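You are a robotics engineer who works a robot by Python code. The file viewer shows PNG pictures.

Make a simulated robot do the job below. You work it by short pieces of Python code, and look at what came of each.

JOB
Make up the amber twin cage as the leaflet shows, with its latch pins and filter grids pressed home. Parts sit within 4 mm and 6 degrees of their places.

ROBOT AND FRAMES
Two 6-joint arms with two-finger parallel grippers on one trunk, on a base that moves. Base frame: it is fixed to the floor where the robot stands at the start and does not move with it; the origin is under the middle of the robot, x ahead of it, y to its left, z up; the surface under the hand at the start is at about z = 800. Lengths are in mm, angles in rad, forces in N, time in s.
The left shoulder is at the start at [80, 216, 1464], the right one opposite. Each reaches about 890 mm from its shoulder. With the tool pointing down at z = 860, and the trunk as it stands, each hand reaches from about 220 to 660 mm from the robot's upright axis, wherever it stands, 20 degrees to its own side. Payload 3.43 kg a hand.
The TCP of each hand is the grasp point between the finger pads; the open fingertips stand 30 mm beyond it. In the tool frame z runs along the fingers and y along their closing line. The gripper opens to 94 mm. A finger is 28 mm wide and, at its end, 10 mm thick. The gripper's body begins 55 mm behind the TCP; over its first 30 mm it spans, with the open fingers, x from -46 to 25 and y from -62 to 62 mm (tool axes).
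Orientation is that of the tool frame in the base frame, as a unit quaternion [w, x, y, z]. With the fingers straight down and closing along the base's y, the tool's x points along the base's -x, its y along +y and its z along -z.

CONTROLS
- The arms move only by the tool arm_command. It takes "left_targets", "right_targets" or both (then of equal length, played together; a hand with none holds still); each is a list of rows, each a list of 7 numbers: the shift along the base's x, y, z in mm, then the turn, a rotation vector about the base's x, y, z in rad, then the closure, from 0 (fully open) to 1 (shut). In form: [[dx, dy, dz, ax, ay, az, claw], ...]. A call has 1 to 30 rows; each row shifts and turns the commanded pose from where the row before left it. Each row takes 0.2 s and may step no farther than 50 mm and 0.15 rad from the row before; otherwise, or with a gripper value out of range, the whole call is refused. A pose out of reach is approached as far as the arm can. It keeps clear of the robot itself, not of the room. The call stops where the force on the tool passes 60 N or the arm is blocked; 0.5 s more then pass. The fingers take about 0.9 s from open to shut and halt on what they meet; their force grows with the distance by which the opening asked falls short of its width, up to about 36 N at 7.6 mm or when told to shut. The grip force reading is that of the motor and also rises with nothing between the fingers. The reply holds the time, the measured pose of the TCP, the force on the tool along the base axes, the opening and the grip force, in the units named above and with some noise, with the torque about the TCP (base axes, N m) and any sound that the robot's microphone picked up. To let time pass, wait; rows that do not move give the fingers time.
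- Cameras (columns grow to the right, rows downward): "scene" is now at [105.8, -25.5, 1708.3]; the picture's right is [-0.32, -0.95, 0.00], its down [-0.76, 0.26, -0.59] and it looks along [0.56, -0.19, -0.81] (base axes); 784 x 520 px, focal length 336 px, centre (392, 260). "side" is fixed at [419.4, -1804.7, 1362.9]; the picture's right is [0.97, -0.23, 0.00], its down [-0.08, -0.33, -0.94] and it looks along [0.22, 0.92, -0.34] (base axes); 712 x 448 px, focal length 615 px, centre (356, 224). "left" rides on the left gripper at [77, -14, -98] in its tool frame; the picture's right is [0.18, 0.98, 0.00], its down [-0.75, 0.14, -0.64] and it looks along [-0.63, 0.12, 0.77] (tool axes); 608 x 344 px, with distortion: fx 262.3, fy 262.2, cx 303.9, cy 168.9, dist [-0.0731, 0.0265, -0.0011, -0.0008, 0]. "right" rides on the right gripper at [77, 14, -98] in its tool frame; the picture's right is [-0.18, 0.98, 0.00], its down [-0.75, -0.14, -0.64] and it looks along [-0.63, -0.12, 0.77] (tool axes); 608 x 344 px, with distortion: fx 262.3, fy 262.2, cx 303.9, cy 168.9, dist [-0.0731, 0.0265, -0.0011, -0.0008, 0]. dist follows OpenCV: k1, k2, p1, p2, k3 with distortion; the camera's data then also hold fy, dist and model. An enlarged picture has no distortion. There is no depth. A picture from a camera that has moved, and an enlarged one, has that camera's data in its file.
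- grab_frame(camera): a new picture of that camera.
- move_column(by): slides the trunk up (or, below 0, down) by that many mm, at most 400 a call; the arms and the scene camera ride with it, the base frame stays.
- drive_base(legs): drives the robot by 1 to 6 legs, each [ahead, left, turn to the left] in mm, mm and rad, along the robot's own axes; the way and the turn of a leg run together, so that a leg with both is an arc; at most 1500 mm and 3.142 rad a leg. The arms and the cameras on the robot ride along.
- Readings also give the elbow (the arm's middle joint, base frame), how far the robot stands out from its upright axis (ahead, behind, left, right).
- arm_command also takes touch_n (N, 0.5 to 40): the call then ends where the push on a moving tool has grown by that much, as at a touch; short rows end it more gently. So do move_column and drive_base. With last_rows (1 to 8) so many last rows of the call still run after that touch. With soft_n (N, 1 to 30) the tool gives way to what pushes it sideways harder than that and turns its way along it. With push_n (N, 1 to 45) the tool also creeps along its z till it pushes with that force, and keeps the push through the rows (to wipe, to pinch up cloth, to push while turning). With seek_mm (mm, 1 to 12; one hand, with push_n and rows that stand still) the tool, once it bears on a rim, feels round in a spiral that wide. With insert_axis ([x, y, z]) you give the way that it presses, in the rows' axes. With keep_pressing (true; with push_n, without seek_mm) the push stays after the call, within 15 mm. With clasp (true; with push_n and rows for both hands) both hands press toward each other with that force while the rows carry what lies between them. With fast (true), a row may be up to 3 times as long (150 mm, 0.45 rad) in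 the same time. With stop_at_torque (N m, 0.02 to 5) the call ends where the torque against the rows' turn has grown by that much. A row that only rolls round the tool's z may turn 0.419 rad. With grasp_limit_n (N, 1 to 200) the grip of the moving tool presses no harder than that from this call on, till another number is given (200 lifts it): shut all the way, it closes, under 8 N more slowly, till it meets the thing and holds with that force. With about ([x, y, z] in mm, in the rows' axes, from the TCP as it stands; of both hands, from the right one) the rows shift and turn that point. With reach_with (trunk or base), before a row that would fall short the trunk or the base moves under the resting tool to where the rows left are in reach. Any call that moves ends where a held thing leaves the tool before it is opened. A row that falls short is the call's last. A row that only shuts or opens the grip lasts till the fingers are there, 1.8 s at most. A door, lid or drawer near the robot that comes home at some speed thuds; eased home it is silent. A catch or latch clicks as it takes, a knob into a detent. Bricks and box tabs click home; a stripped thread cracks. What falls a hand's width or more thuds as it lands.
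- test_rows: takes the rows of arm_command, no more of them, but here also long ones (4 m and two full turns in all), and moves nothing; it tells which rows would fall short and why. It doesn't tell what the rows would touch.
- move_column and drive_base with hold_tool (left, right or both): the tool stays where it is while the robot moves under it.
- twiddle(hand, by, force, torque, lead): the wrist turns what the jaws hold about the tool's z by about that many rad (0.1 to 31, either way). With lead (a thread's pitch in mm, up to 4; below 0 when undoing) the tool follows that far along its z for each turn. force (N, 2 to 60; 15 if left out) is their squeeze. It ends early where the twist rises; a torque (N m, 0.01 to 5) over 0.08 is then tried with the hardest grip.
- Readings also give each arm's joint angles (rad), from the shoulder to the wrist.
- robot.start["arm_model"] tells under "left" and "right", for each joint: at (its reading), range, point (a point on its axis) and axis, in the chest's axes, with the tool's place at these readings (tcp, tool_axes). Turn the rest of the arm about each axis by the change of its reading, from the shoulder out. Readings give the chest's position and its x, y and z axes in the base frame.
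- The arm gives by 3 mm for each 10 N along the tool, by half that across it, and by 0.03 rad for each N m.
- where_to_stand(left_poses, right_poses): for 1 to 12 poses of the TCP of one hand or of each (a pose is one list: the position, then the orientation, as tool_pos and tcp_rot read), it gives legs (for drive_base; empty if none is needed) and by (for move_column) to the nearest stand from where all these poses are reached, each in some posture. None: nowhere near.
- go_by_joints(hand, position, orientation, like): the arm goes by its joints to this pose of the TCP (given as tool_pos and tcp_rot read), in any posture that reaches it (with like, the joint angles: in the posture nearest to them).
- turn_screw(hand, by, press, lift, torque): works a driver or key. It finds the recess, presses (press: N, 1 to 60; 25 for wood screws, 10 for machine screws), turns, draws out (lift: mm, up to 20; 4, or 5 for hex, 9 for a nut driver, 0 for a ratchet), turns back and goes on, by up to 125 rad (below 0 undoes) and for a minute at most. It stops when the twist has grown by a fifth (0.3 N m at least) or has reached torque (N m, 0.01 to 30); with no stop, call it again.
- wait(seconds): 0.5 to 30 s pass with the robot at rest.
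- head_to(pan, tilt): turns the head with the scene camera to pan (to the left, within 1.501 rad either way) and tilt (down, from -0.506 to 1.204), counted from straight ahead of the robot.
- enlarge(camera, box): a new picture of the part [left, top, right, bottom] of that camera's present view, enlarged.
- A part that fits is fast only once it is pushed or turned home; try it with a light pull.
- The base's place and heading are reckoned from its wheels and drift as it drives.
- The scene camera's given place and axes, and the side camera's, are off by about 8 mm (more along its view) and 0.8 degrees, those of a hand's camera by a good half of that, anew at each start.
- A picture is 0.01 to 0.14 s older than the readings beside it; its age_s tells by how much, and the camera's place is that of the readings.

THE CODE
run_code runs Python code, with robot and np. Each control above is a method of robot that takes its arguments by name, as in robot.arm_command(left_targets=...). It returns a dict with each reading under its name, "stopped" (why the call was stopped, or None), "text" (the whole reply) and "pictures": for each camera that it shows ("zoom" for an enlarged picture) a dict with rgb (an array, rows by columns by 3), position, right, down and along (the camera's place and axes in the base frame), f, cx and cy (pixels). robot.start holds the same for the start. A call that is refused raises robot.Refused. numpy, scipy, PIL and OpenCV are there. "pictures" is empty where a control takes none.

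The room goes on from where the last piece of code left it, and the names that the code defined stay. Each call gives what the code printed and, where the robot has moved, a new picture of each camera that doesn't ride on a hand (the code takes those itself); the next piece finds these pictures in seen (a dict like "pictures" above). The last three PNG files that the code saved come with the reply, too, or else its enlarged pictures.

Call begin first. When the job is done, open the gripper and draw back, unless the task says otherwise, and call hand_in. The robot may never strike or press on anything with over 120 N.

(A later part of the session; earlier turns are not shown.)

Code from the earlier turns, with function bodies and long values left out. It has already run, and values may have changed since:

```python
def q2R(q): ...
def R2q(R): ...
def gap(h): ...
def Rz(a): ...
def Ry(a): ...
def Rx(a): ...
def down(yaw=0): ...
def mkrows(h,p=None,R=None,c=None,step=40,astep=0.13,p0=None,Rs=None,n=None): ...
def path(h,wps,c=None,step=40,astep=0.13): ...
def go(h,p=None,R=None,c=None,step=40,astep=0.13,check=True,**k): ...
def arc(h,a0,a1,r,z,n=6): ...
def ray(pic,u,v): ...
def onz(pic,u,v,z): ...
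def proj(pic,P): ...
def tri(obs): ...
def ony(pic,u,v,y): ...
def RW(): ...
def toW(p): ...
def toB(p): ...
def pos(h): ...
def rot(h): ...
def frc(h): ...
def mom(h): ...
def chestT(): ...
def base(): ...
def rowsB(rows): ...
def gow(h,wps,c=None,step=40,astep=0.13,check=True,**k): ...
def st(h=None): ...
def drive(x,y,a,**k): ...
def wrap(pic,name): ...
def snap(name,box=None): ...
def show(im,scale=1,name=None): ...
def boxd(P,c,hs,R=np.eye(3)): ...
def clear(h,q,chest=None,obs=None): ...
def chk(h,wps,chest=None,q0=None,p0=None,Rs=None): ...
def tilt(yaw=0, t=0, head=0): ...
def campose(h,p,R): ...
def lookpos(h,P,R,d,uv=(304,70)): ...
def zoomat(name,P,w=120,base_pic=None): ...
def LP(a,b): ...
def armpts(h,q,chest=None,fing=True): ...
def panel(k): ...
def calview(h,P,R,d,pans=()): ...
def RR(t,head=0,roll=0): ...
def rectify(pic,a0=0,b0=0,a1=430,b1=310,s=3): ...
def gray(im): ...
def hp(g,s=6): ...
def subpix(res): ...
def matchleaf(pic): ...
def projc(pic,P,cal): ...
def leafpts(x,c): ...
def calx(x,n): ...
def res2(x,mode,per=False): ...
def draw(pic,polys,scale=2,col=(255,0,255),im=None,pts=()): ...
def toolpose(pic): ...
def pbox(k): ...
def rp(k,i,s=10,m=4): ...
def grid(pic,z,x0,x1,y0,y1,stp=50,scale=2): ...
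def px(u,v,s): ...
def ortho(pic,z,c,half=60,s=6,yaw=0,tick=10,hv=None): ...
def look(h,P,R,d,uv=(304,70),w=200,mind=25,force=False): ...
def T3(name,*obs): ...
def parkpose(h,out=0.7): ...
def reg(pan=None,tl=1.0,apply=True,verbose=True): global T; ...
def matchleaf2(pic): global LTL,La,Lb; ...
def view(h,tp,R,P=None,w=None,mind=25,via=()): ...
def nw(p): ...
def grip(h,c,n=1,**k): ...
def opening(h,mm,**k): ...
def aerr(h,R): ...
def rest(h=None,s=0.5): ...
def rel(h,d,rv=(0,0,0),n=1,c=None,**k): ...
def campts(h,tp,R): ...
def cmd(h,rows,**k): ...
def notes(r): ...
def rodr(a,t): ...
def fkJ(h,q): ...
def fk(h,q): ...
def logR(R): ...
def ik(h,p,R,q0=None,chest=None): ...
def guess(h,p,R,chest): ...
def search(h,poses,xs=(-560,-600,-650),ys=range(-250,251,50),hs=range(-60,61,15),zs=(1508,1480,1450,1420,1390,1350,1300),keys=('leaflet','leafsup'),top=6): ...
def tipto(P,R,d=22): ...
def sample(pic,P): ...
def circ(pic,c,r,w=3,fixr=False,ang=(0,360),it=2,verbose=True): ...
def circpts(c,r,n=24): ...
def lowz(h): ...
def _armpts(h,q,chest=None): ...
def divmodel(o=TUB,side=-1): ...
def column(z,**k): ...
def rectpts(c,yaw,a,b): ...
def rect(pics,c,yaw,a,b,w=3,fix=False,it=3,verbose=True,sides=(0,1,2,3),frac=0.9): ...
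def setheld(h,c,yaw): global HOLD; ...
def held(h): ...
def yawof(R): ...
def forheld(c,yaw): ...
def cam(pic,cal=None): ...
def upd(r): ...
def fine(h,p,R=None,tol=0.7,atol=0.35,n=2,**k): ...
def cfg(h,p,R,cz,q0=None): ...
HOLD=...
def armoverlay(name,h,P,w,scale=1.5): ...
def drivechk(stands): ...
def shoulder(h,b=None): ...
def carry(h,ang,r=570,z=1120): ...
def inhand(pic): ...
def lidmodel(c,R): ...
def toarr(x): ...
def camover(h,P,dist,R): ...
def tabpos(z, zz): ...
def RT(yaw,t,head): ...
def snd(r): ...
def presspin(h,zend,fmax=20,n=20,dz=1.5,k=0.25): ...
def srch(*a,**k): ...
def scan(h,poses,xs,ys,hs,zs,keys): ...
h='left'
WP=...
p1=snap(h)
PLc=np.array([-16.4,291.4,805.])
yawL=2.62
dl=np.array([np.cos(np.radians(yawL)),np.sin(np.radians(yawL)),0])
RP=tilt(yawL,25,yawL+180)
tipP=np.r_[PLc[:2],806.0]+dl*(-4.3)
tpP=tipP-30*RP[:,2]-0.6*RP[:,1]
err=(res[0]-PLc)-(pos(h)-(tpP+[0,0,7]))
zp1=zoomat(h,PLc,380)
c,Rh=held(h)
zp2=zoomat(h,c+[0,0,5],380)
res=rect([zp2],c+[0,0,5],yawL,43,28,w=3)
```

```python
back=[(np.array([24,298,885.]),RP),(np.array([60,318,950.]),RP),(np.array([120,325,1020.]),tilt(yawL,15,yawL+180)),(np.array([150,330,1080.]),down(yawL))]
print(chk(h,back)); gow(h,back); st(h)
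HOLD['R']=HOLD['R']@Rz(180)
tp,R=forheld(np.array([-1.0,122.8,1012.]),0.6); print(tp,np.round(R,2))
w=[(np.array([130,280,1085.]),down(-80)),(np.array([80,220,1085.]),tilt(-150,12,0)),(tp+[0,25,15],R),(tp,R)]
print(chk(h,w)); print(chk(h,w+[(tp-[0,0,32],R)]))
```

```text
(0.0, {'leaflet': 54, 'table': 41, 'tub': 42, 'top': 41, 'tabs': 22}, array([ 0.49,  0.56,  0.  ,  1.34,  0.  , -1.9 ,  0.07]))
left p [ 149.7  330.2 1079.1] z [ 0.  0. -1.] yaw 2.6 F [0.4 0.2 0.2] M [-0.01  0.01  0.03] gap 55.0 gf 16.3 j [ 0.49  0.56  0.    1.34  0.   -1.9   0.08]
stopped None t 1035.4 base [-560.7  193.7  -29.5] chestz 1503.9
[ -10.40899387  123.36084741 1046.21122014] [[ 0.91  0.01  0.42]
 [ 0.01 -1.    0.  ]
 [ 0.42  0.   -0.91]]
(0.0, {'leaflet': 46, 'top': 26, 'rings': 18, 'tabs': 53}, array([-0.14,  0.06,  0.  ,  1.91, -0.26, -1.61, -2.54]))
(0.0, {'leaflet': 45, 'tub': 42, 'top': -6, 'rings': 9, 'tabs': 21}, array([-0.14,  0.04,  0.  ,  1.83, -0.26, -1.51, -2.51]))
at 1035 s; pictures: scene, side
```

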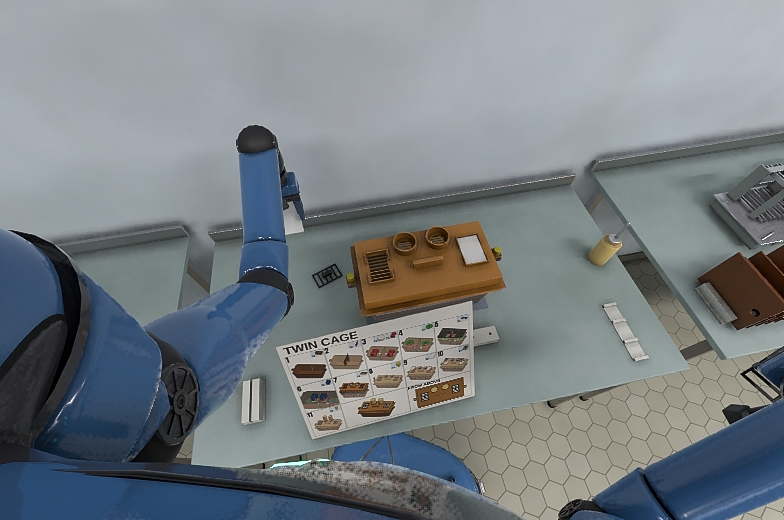

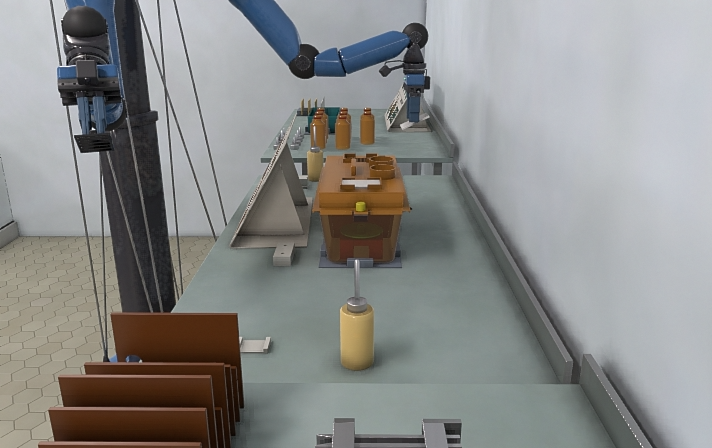

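```python
w2=w[:2]+[(tp+[-8,80,5],R)]
print(chk(h,w2)); gow(h,w2); rest(); st(h)
s1=zoomat(h,np.array([0,123,990]),380); show(s1['rgb'],1.5)
show(ortho(s1,990,[0,123],half=55,s=8,tick=5))
```

```text
(0.0, {'leaflet': 43, 'top': 31, 'tabs': 58}, array([ 0.05, -0.07,  0.  ,  2.07, -0.19, -1.6 , -2.71]))
left p [ -19.1  204.  1052.9] z [ 0.419  0.004 -0.908] yaw -179.6 F [-0.1  0.5  0.3] M [-0.01  0.01  0.03] gap 55.0 gf 16.1 j [ 0.05 -0.07  0.    2.07 -0.19 -1.61 -2.72]
stopped None t 1041.8 base [-560.7  193.7  -29.5] chestz 1504.8
at 1042 s; pictures: scene, side, v0225.png, v0226.png
```

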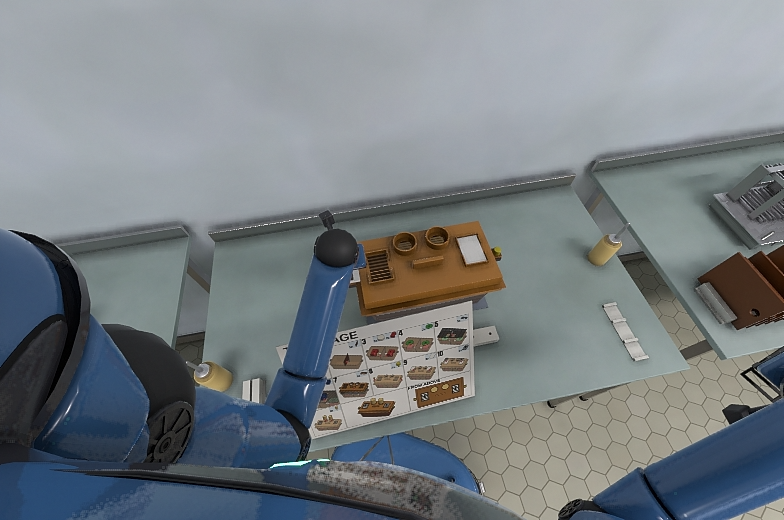

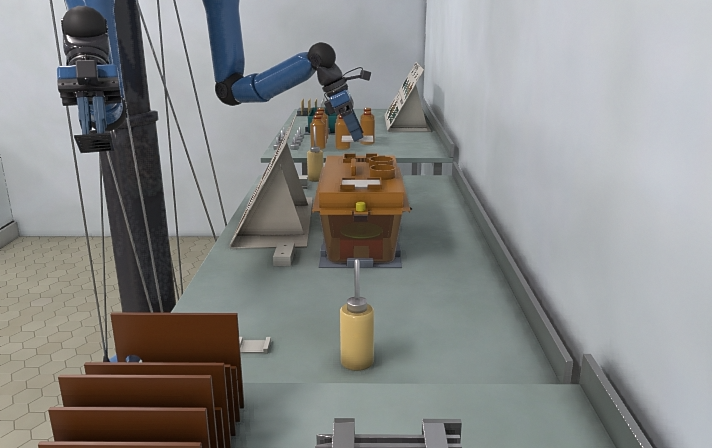

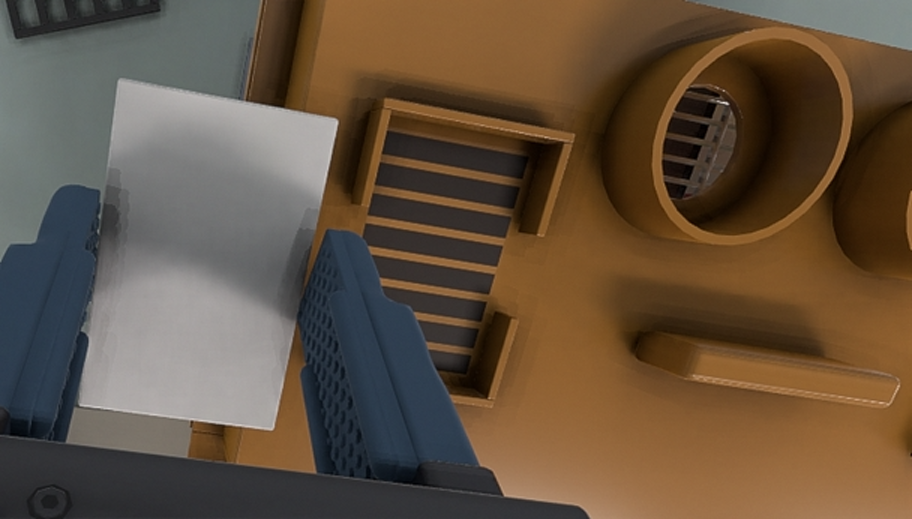

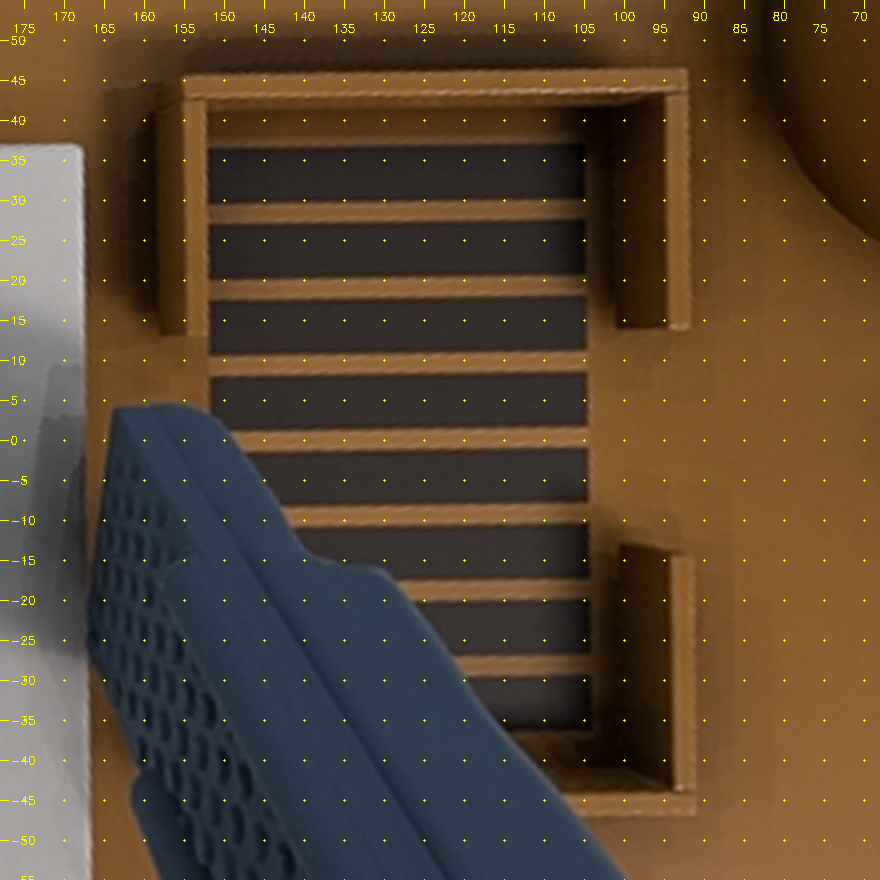

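```python
tp,R=forheld(np.array([-0.45,123.1,1012.]),0.55); gow(h,[(tp,R)])
tp,R=forheld(np.array([-0.45,123.1,994.]),0.55); go(h,tp,R,touch_n=3); rest(); st(h); c,Rh=held(h); print(c,np.degrees(np.arctan2(Rh[1,0],Rh[0,0])))
s1=zoomat(h,np.array([0,123,992]),330); show(s1['rgb'],2)
show(ortho(s1,990,[0,123],half=55,s=8,tick=5))
rect([s1],c+[0,0,5],0.5,43,28,w=2)
zs2=snap('side',[335,140,395,180]); show(zs2['rgb'],1.5)
```

```text
left p [  -9.   124.3 1028.5] z [ 0.423  0.    -0.906] yaw -179.5 F [ 0.7 -0.3  0. ] M [ 0.01 -0.02  0.04] gap 55.0 gf 15.3 j [-0.13  0.04  0.    1.86 -0.26 -1.55 -2.52]
stopped None t 1044.4 base [-560.7  193.7  -29.5] chestz 1504.7
[  0.48080734 123.68120837 994.3072637 ] 0.787714120604914
rect [  0.37 124.29 999.31] yaw 0.88 size 85.3 55.4 inl 94 of 100
at 1044 s; pictures: scene, side, v0227.png, v0228.png, v0229.png
```

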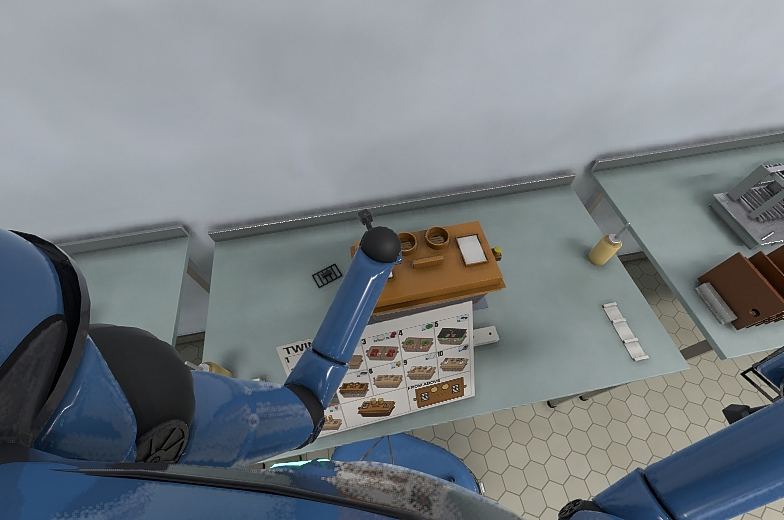

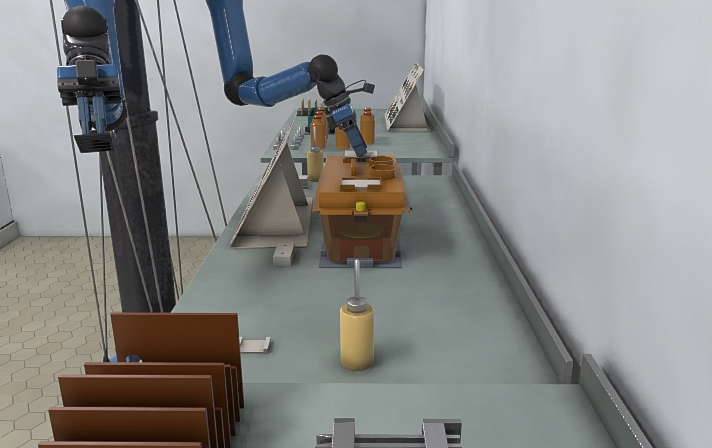

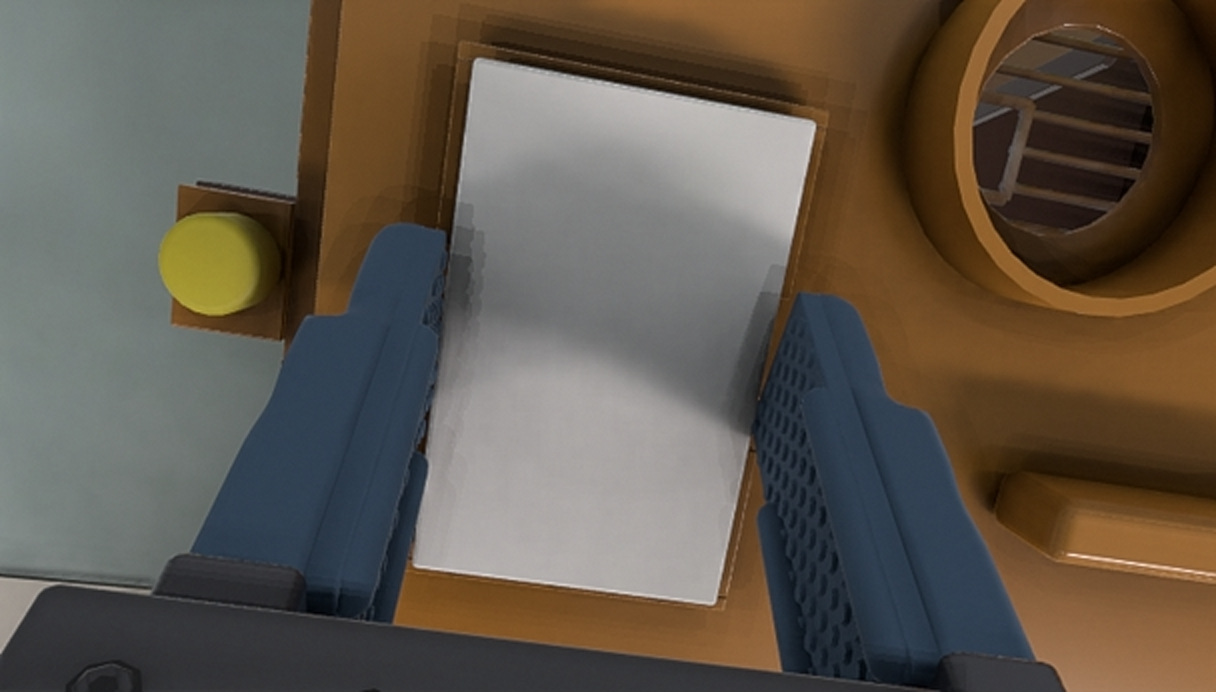

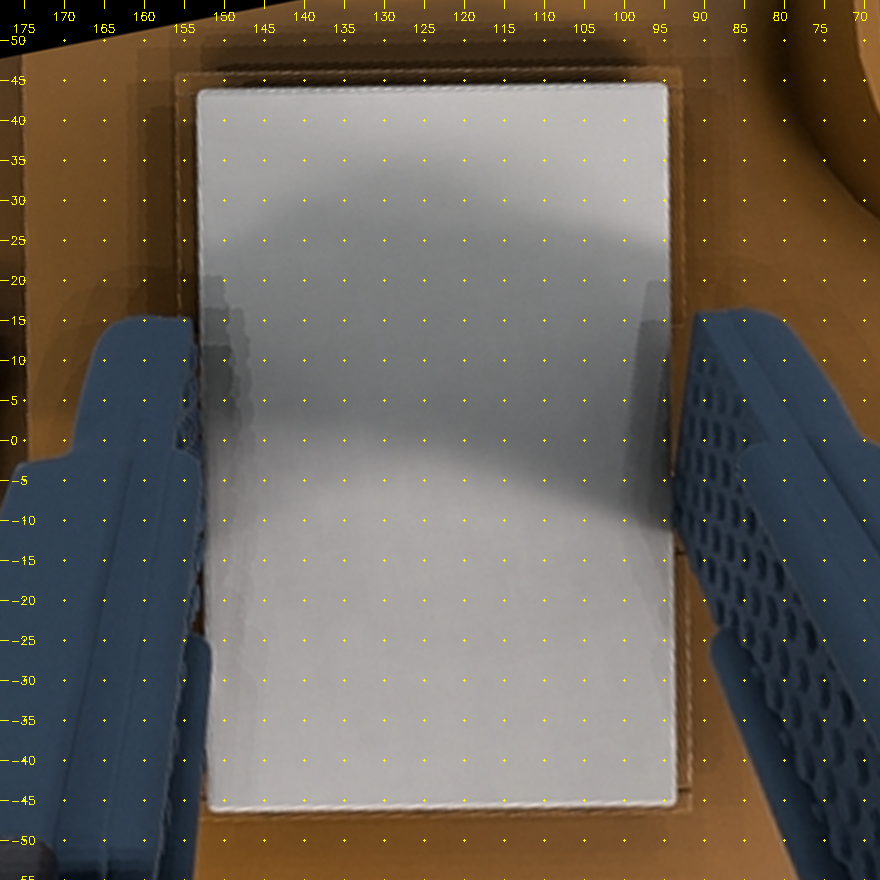

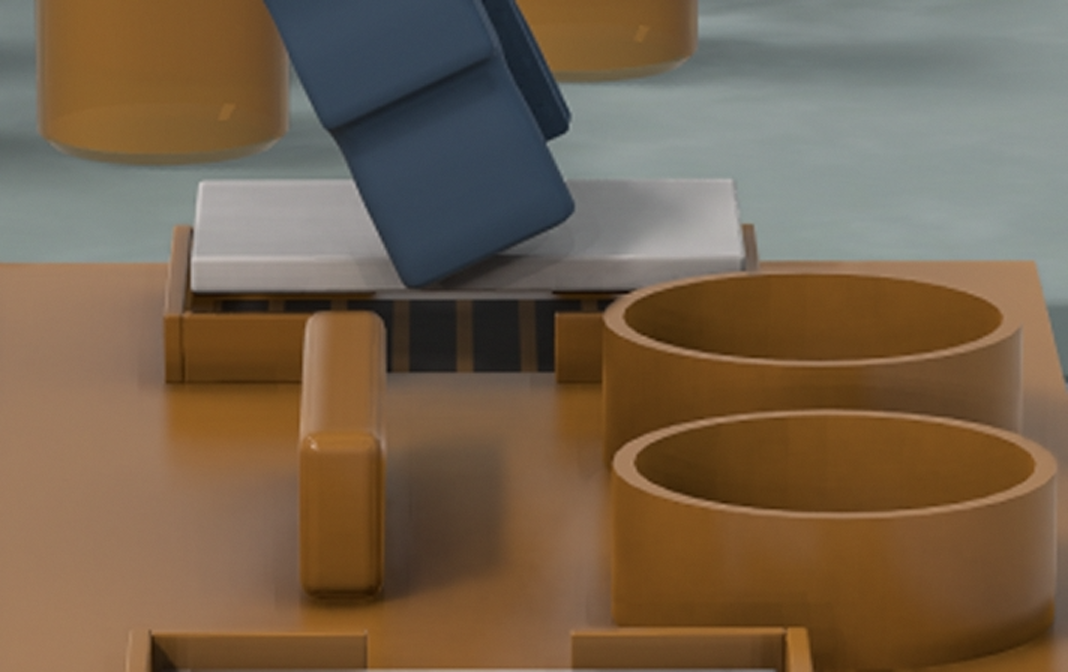

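```python
rel(h,[-0.3,-0.3,0],rv=(0,0,-0.15))
r=rel(h,[0,0,-17],n=14,touch_n=2.0); rest(); st(h); print(held(h)[0])
s1=zoomat(h,np.array([0,123,985]),330); show(s1['rgb'],2)
zs2=snap('side',[335,140,395,180]); show(zs2['rgb'],1.5)
```

```text
>> stopped in row 13 (left hand): the force on the tool changed by as much as was asked; 
left p [  -9.5  124.5 1014.7] z [ 0.423  0.    -0.906] yaw -179.5 F [ 0.2 -0.8  2. ] M [0.02 0.03 0.03] gap 55.0 gf 15.9 j [-0.13  0.04  0.    1.83 -0.26 -1.51 -2.51]
stopped None t 1048.7 base [-560.7  193.7  -29.5] chestz 1504.7
[  0.00416817 123.81770798 980.51936593]
at 1049 s; pictures: scene, side, v0230.png, v0231.png
```

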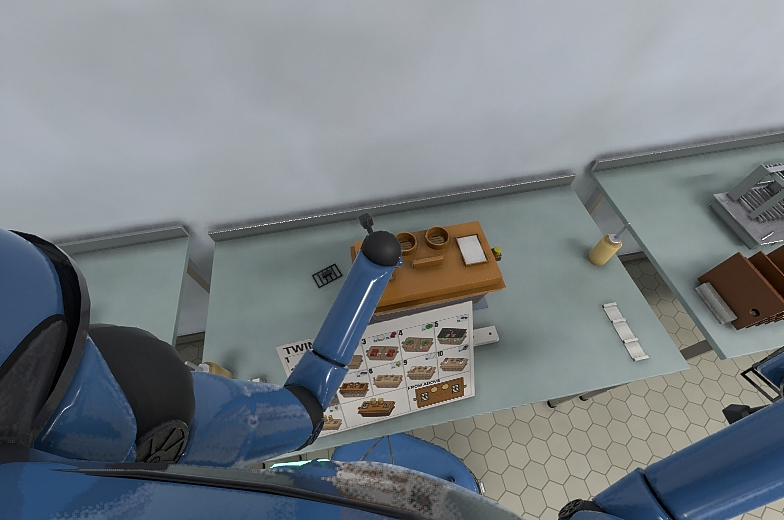

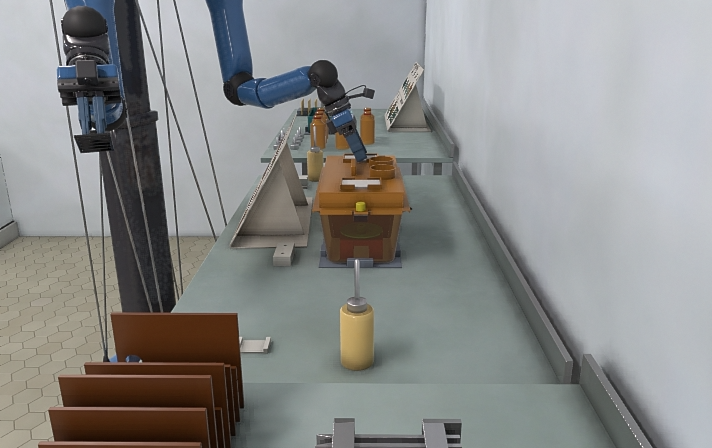

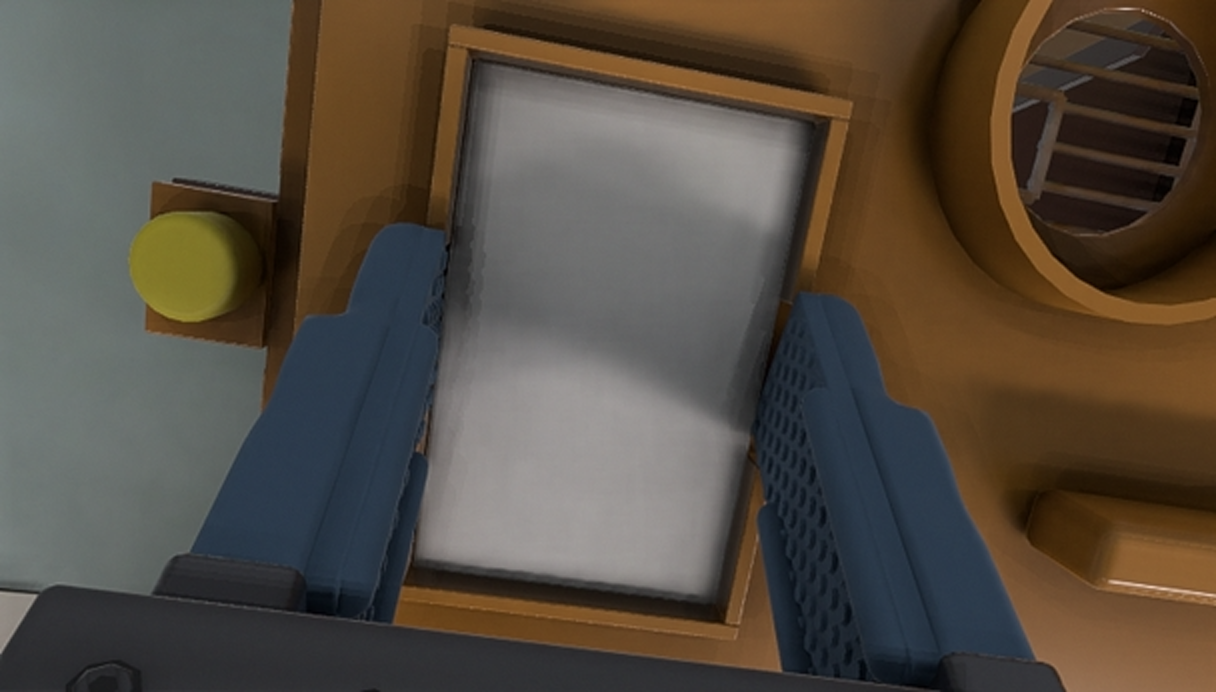

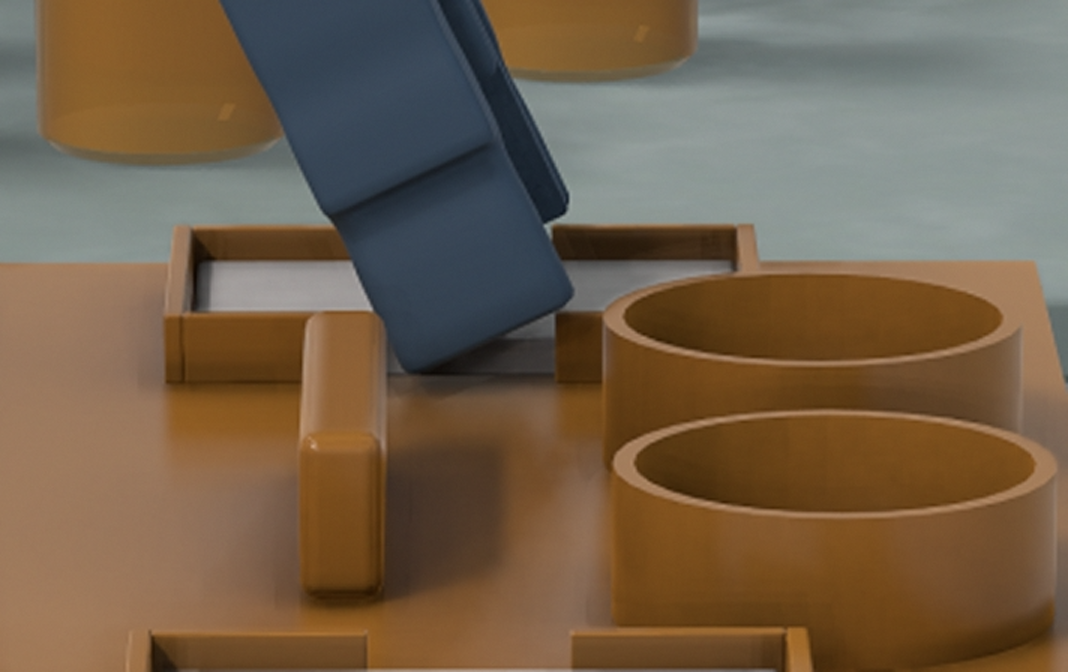

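```python
rel(h,[0,0,0.8]); opening(h,67); st(h)
rel(h,[0,0,20],touch_n=4); rel(h,[-3,0,20]); rest(); st(h)
s1=zoomat(h,np.array([0,123,985]),300); show(s1['rgb'],1.5)
GLc=np.array([110,280.5,800.])
for yaw in (111.4,-68.6):
    for t,hd in ((0,0),(10,111.4),(10,-68.6)):
        R=tilt(yaw,t,hd); print(yaw,t,hd,[cfg(h,np.array([110,280.5,z_]),R,1504)[::2] for z_ in (835,880,950)])
```

```text
left p [  -9.2  123.9 1015. ] z [ 0.427  0.005 -0.904] yaw -179.6 F [ 0.7 -0.  -0.3] M [ 0.01 -0.01  0.  ] gap 67.1 gf 0.1 j [-0.14  0.04  0.    1.83 -0.27 -1.51 -2.51]
stopped None t 1049.9 base [-560.7  193.7  -29.5] chestz 1504.7
left p [ -13.3  123.7 1056.1] z [ 0.427  0.005 -0.904] yaw -179.6 F [0.6 0.4 0.9] M [0.02 0.01 0.01] gap 67.1 gf 0.1 j [-0.14  0.06  0.    1.94 -0.27 -1.64 -2.54]
stopped None t 1052.5 base [-560.7  193.7  -29.5] chestz 1504.7
111.4 0 0 [(0.0, {'table': 3, 'tub': 37, 'top': 30, 'tabs': 51}), (0.0, {'leaflet': 58, 'table': 48, 'tub': 50, 'top': 30, 'tabs': 51}), (0.0, {'leaflet': 57, 'top': 51, 'tabs': 54})]
111.4 10 111.4 [(12.3, {'table': 11, 'tub': 29, 'top': 20, 'tabs': 42}), (0.0, {'table': 48, 'tub': 39, 'top': 25, 'tabs': 50}), (0.0, {'top': 40, 'tabs': 53})]
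111.4 10 -68.6 [(0.0, {'leaflet': 60, 'table': 3, 'tub': 44, 'top': 34, 'tabs': 56}), (0.0, {'leaflet': 42, 'table': 48, 'tub': 58, 'top': 37, 'tabs': 55}), (0.0, {'leaflet': 44, 'tub': 58, 'top': 54, 'tabs': 53})]
-68.6 0 0 [(0.0, {'table': 3, 'tub': 30, 'top': 26, 'tabs': 51}), (0.0, {'leaflet': 59, 'table': 48, 'tub': 30, 'top': 26, 'tabs': 51}), (0.0, {'leaflet': 57, 'top': 34, 'tabs': 54})]
-68.6 10 111.4 [(15.3, {'table': 11, 'tub': 18, 'top': 14, 'tabs': 44}), (0.0, {'table': 48, 'tub': 20, 'top': 12, 'tabs': 54}), (0.0, {'top': 21, 'tabs': 53})]
-68.6 10 -68.6 [(0.0, {'table': 3, 'tub': 41, 'top': 39, 'tabs': 51}), (0.0, {'leaflet': 42, 'table': 48, 'tub': 42, 'top': 37, 'tabs': 50}), (0.0, {'leaflet': 44, 'tub': 58, 'top': 46, 'tabs': 53})]
at 1052 s; pictures: scene, side, v0232.png
```

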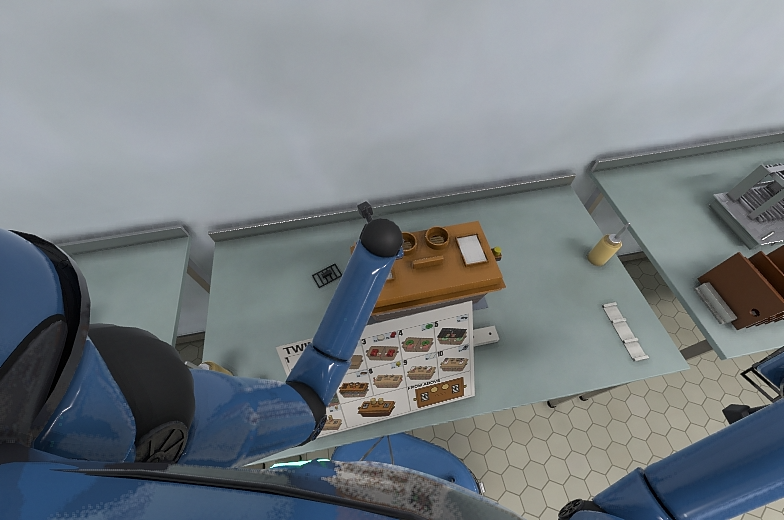

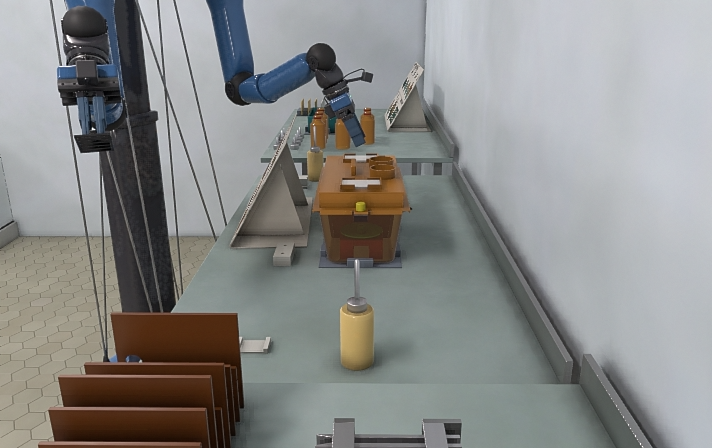

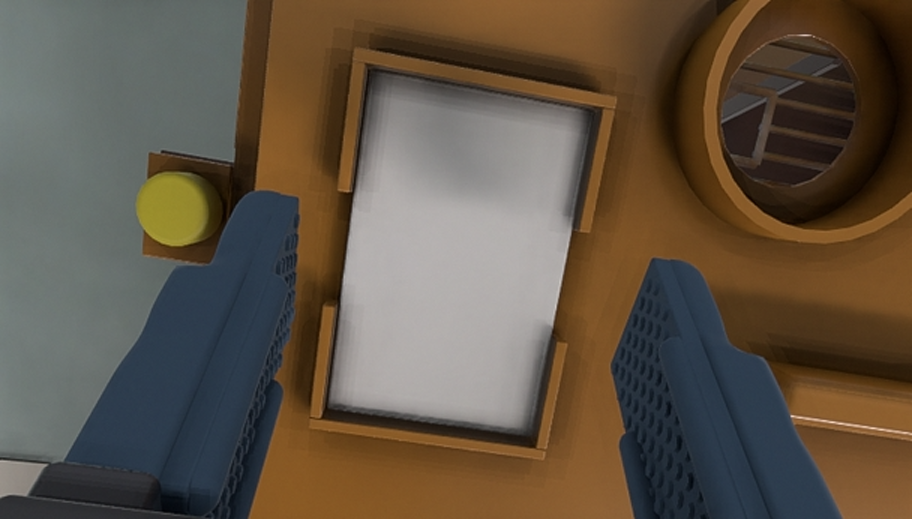

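```python
opening(h,34)
w=[(np.array([60,210,1075.]),down(-130)),(np.array([125,300,1030.]),down(-68.6)),(np.array([112,285,930.]),down(-68.6)),(np.array([110,281,872.]),down(-68.6))]
print(chk(h,w)); gow(h,w); rest(); st(h)
g1=zoomat(h,np.array([110,280.5,806]),290); show(g1['rgb'],1.5)
show(ortho(g1,803.5,[110,280.5],half=55,s=8,tick=5,yaw=-68.6))
res=rect([g1],np.array([110,280.5,803.5]),-68.6,42,26.8,w=3)
```

```text
(0.3, {'leaflet': 45, 'table': 40, 'tub': 30, 'top': 26, 'rings': 25, 'tabs': 51}, array([ 0.39,  0.5 ,  0.  ,  0.77,  0.  , -1.27, -1.07]))
left p [109.7 280.8 871.8] z [-0.004 -0.004 -1.   ] yaw -68.2 F [0.1 1.3 0.4] M [ 0.01 -0.05 -0.01] gap 34.1 gf 0.1 j [ 0.39  0.5   0.    0.77  0.   -1.28 -1.07]
stopped None t 1059.7 base [-560.7  193.7  -29.5] chestz 1504.7
rect [110.13 282.32 803.5 ] yaw -69.19 size 84.5 53.7 inl 90 of 97
at 1060 s; pictures: scene, side, v0233.png, v0234.png
```

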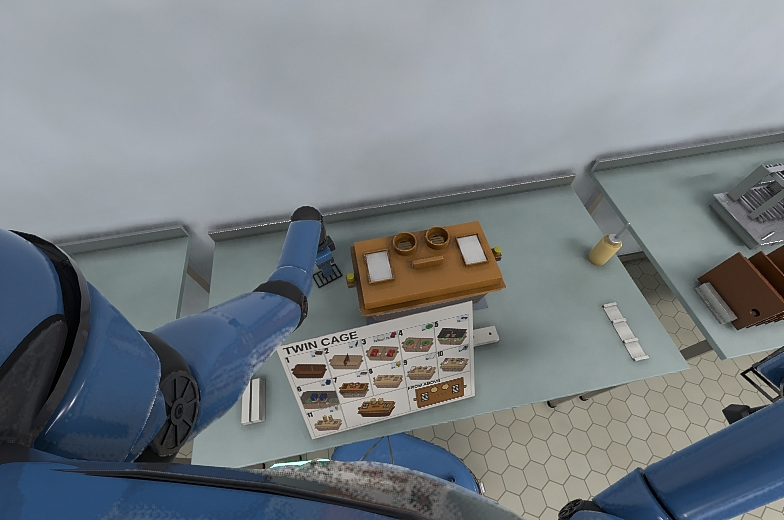

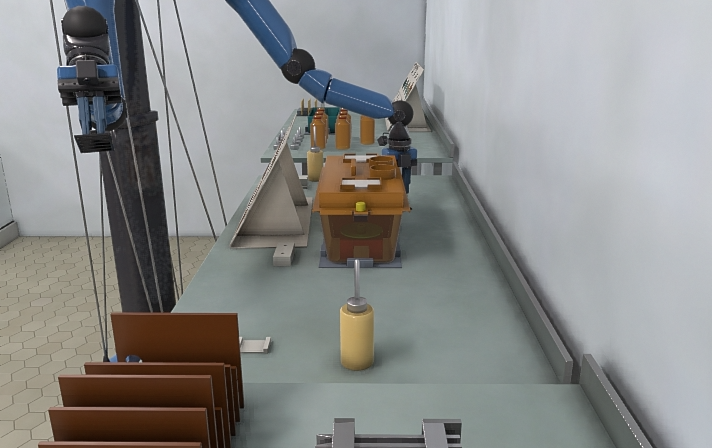

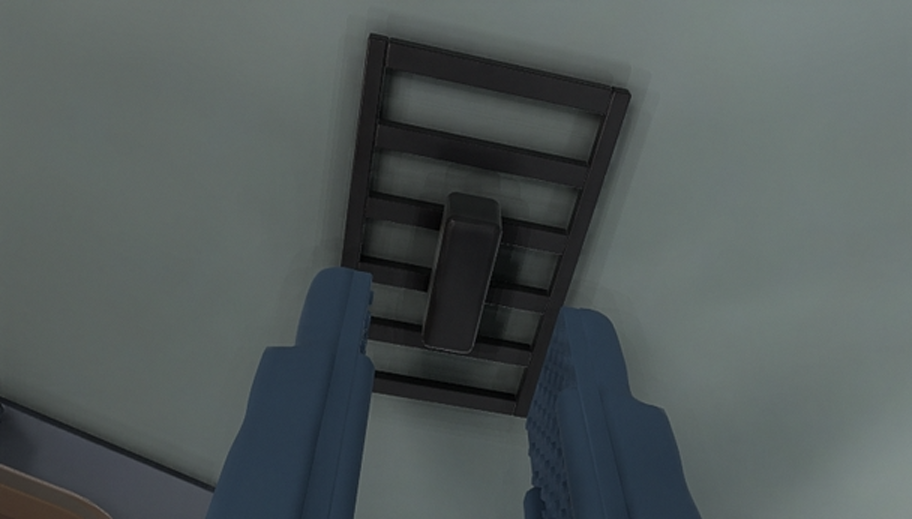

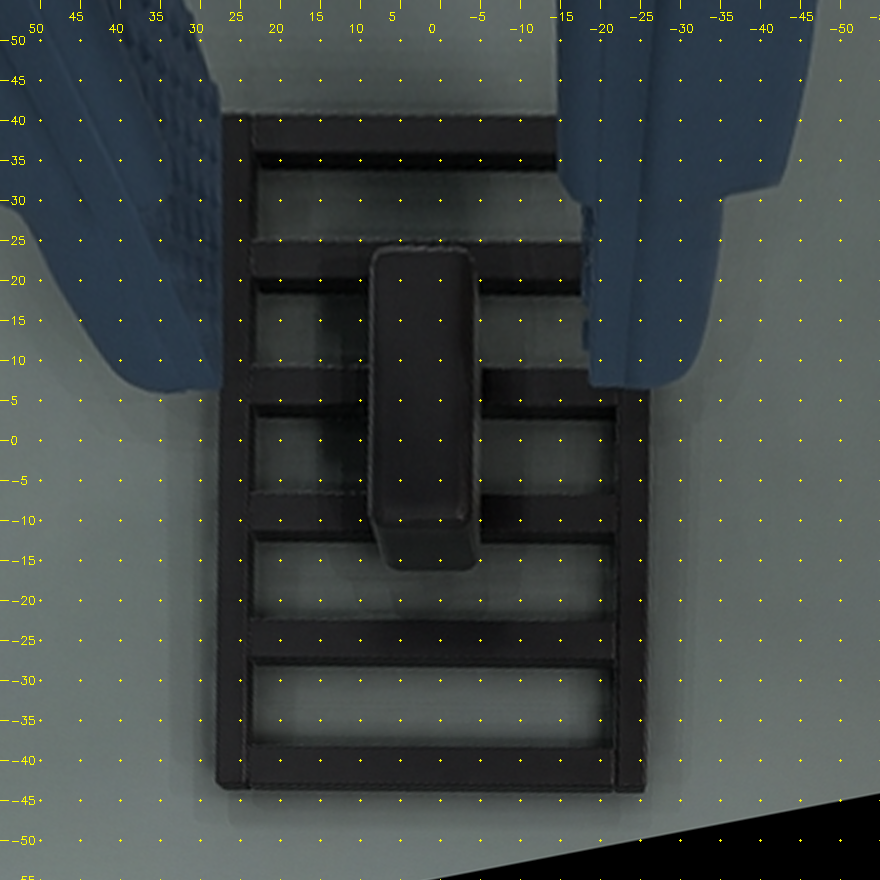

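```python
GC=np.array([110.4,281.8,800.]); RG=down(-69.2)
tpG=GC+[0,0,835.2-800]-0.6*RG[:,1]
go(h,tpG+[0,0,12],RG); go(h,tpG,RG,touch_n=3); rest(); st(h)
grip(h,1,grasp_limit_n=200); rest(); st(h)
g2=zoomat(h,GC+[0,0,6],340)
res=rect([g2],GC+[0,0,3.5],-69.2,42,26.8,w=2.5)
show(ortho(g2,803.5,GC[:2],half=55,s=8,tick=5,yaw=-69.2))
```

```text
left p [110.1 281.4 834.9] z [-0.001  0.003 -1.   ] yaw -69.3 F [ 0.1  0.4 -0.3] M [ 0.    0.   -0.02] gap 34.1 gf 0.0 j [ 0.39  0.66  0.    0.34 -0.   -1.01 -1.08]
stopped None t 1061.7 base [-560.7  193.7  -29.5] chestz 1504.7
left p [110.7 281.7 834.9] z [-0.001 -0.006 -1.   ] yaw -69.3 F [-0.4  0.8  0.4] M [-0.02  0.03  0.01] gap 10.8 gf 35.9 j [ 0.39  0.67  0.    0.32  0.   -1.   -1.09]
stopped None t 1063.2 base [-560.7  193.7  -29.5] chestz 1504.7
rect [110.72 282.63 803.5 ] yaw -69.4 size 84.2 53.8 inl 72 of 86
at 1063 s; pictures: scene, side, v0235.png
```

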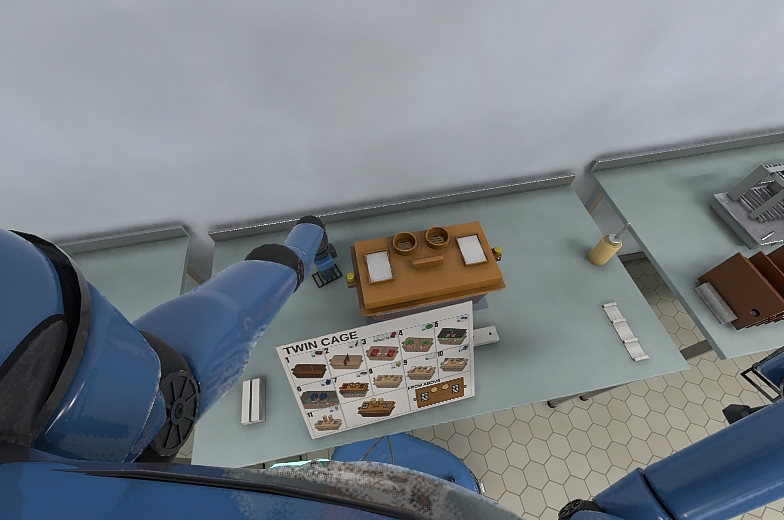

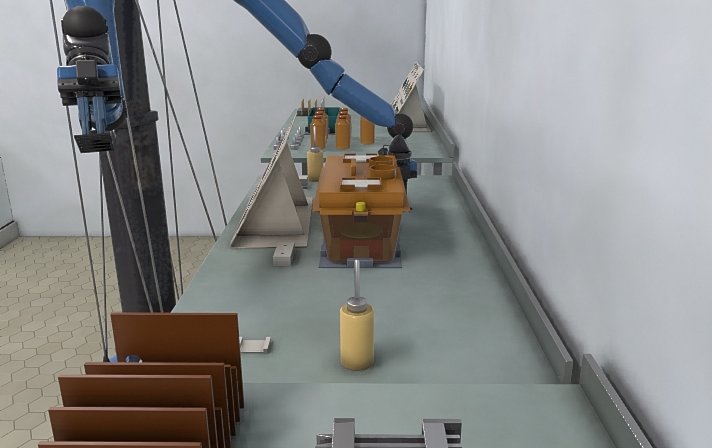

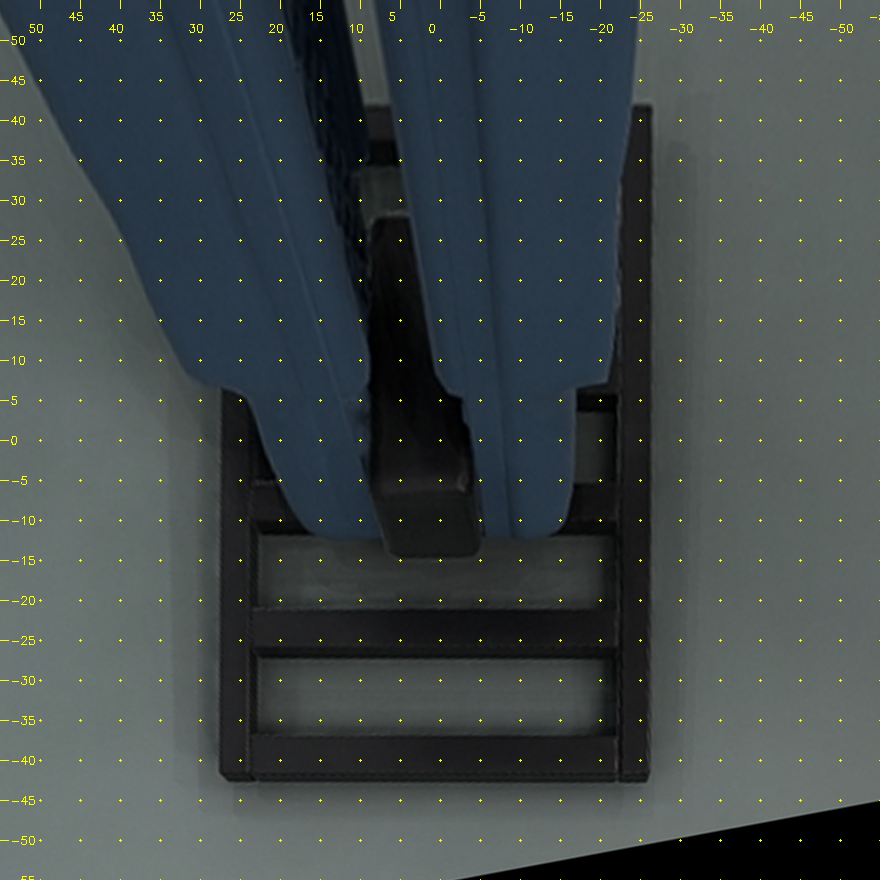

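```python
dl=np.array([np.cos(np.radians(-69.2)),np.sin(np.radians(-69.2)),0]); nn=np.array([-dl[1],dl[0],0])
setheld(h,GC+0.25*dl+0.6*nn,-69.4)
rel(h,[0,2,30],n=2)
tp,R=forheld(np.array([-0.45,123.5,1003.]),0.6); print(tp)
w=[(np.array([115,295,930.]),RG),(np.array([120,290,1050.]),down(-40)),(np.array([40,180,1052.]),R),(tp+[0,0,8],R),(tp,R)]
print(chk(h,w)); print(chk(h,w+[(tp-[0,0,20],R)]))
gow(h,w); 
tp,R=forheld(np.array([-0.45,123.5,994.]),0.6); go(h,tp,R,touch_n=3); rest(); st(h); c,Rh=held(h); print(c,np.degrees(np.arctan2(Rh[1,0],Rh[0,0])))
s1=zoomat(h,np.array([-5,123,992]),330); show(s1['rgb'],2)
show(ortho(s1,990,[0,123],half=55,s=8,tick=5))
zs2=snap('side',[335,140,395,180]); show(zs2['rgb'],1.5)
```

```text
held [ 0.17  0.46 34.92]
[  -0.46811408  123.1503657  1037.92632415]
(0.0, {'leaflet': 46, 'table': 55, 'tub': 38, 'top': 16, 'rings': 10, 'tabs': 43}, array([-0.  ,  0.28,  0.  ,  1.65, -0.  , -1.92,  0.53]))
(0.0, {'leaflet': 38, 'table': 55, 'tub': 38, 'top': -4, 'rings': 7, 'tabs': 23}, array([-0.  ,  0.26,  0.  ,  1.6 , -0.  , -1.86,  0.53]))
left p [  -1.9  123.1 1029.7] z [ 0.003 -0.004 -1.   ] yaw 0.9 F [-0.1  0.2 -0.1] M [ 0.    0.   -0.03] gap 10.8 gf 35.7 j [-0.    0.26  0.    1.64  0.   -1.9   0.54]
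stopped None t 1069.1 base [-560.7  193.7  -29.5] chestz 1504.7
[ -1.95133428 123.45090671 994.78219396] 0.7898581573953061
at 1069 s; pictures: scene, side, v0236.png, v0237.png, v0238.png
```

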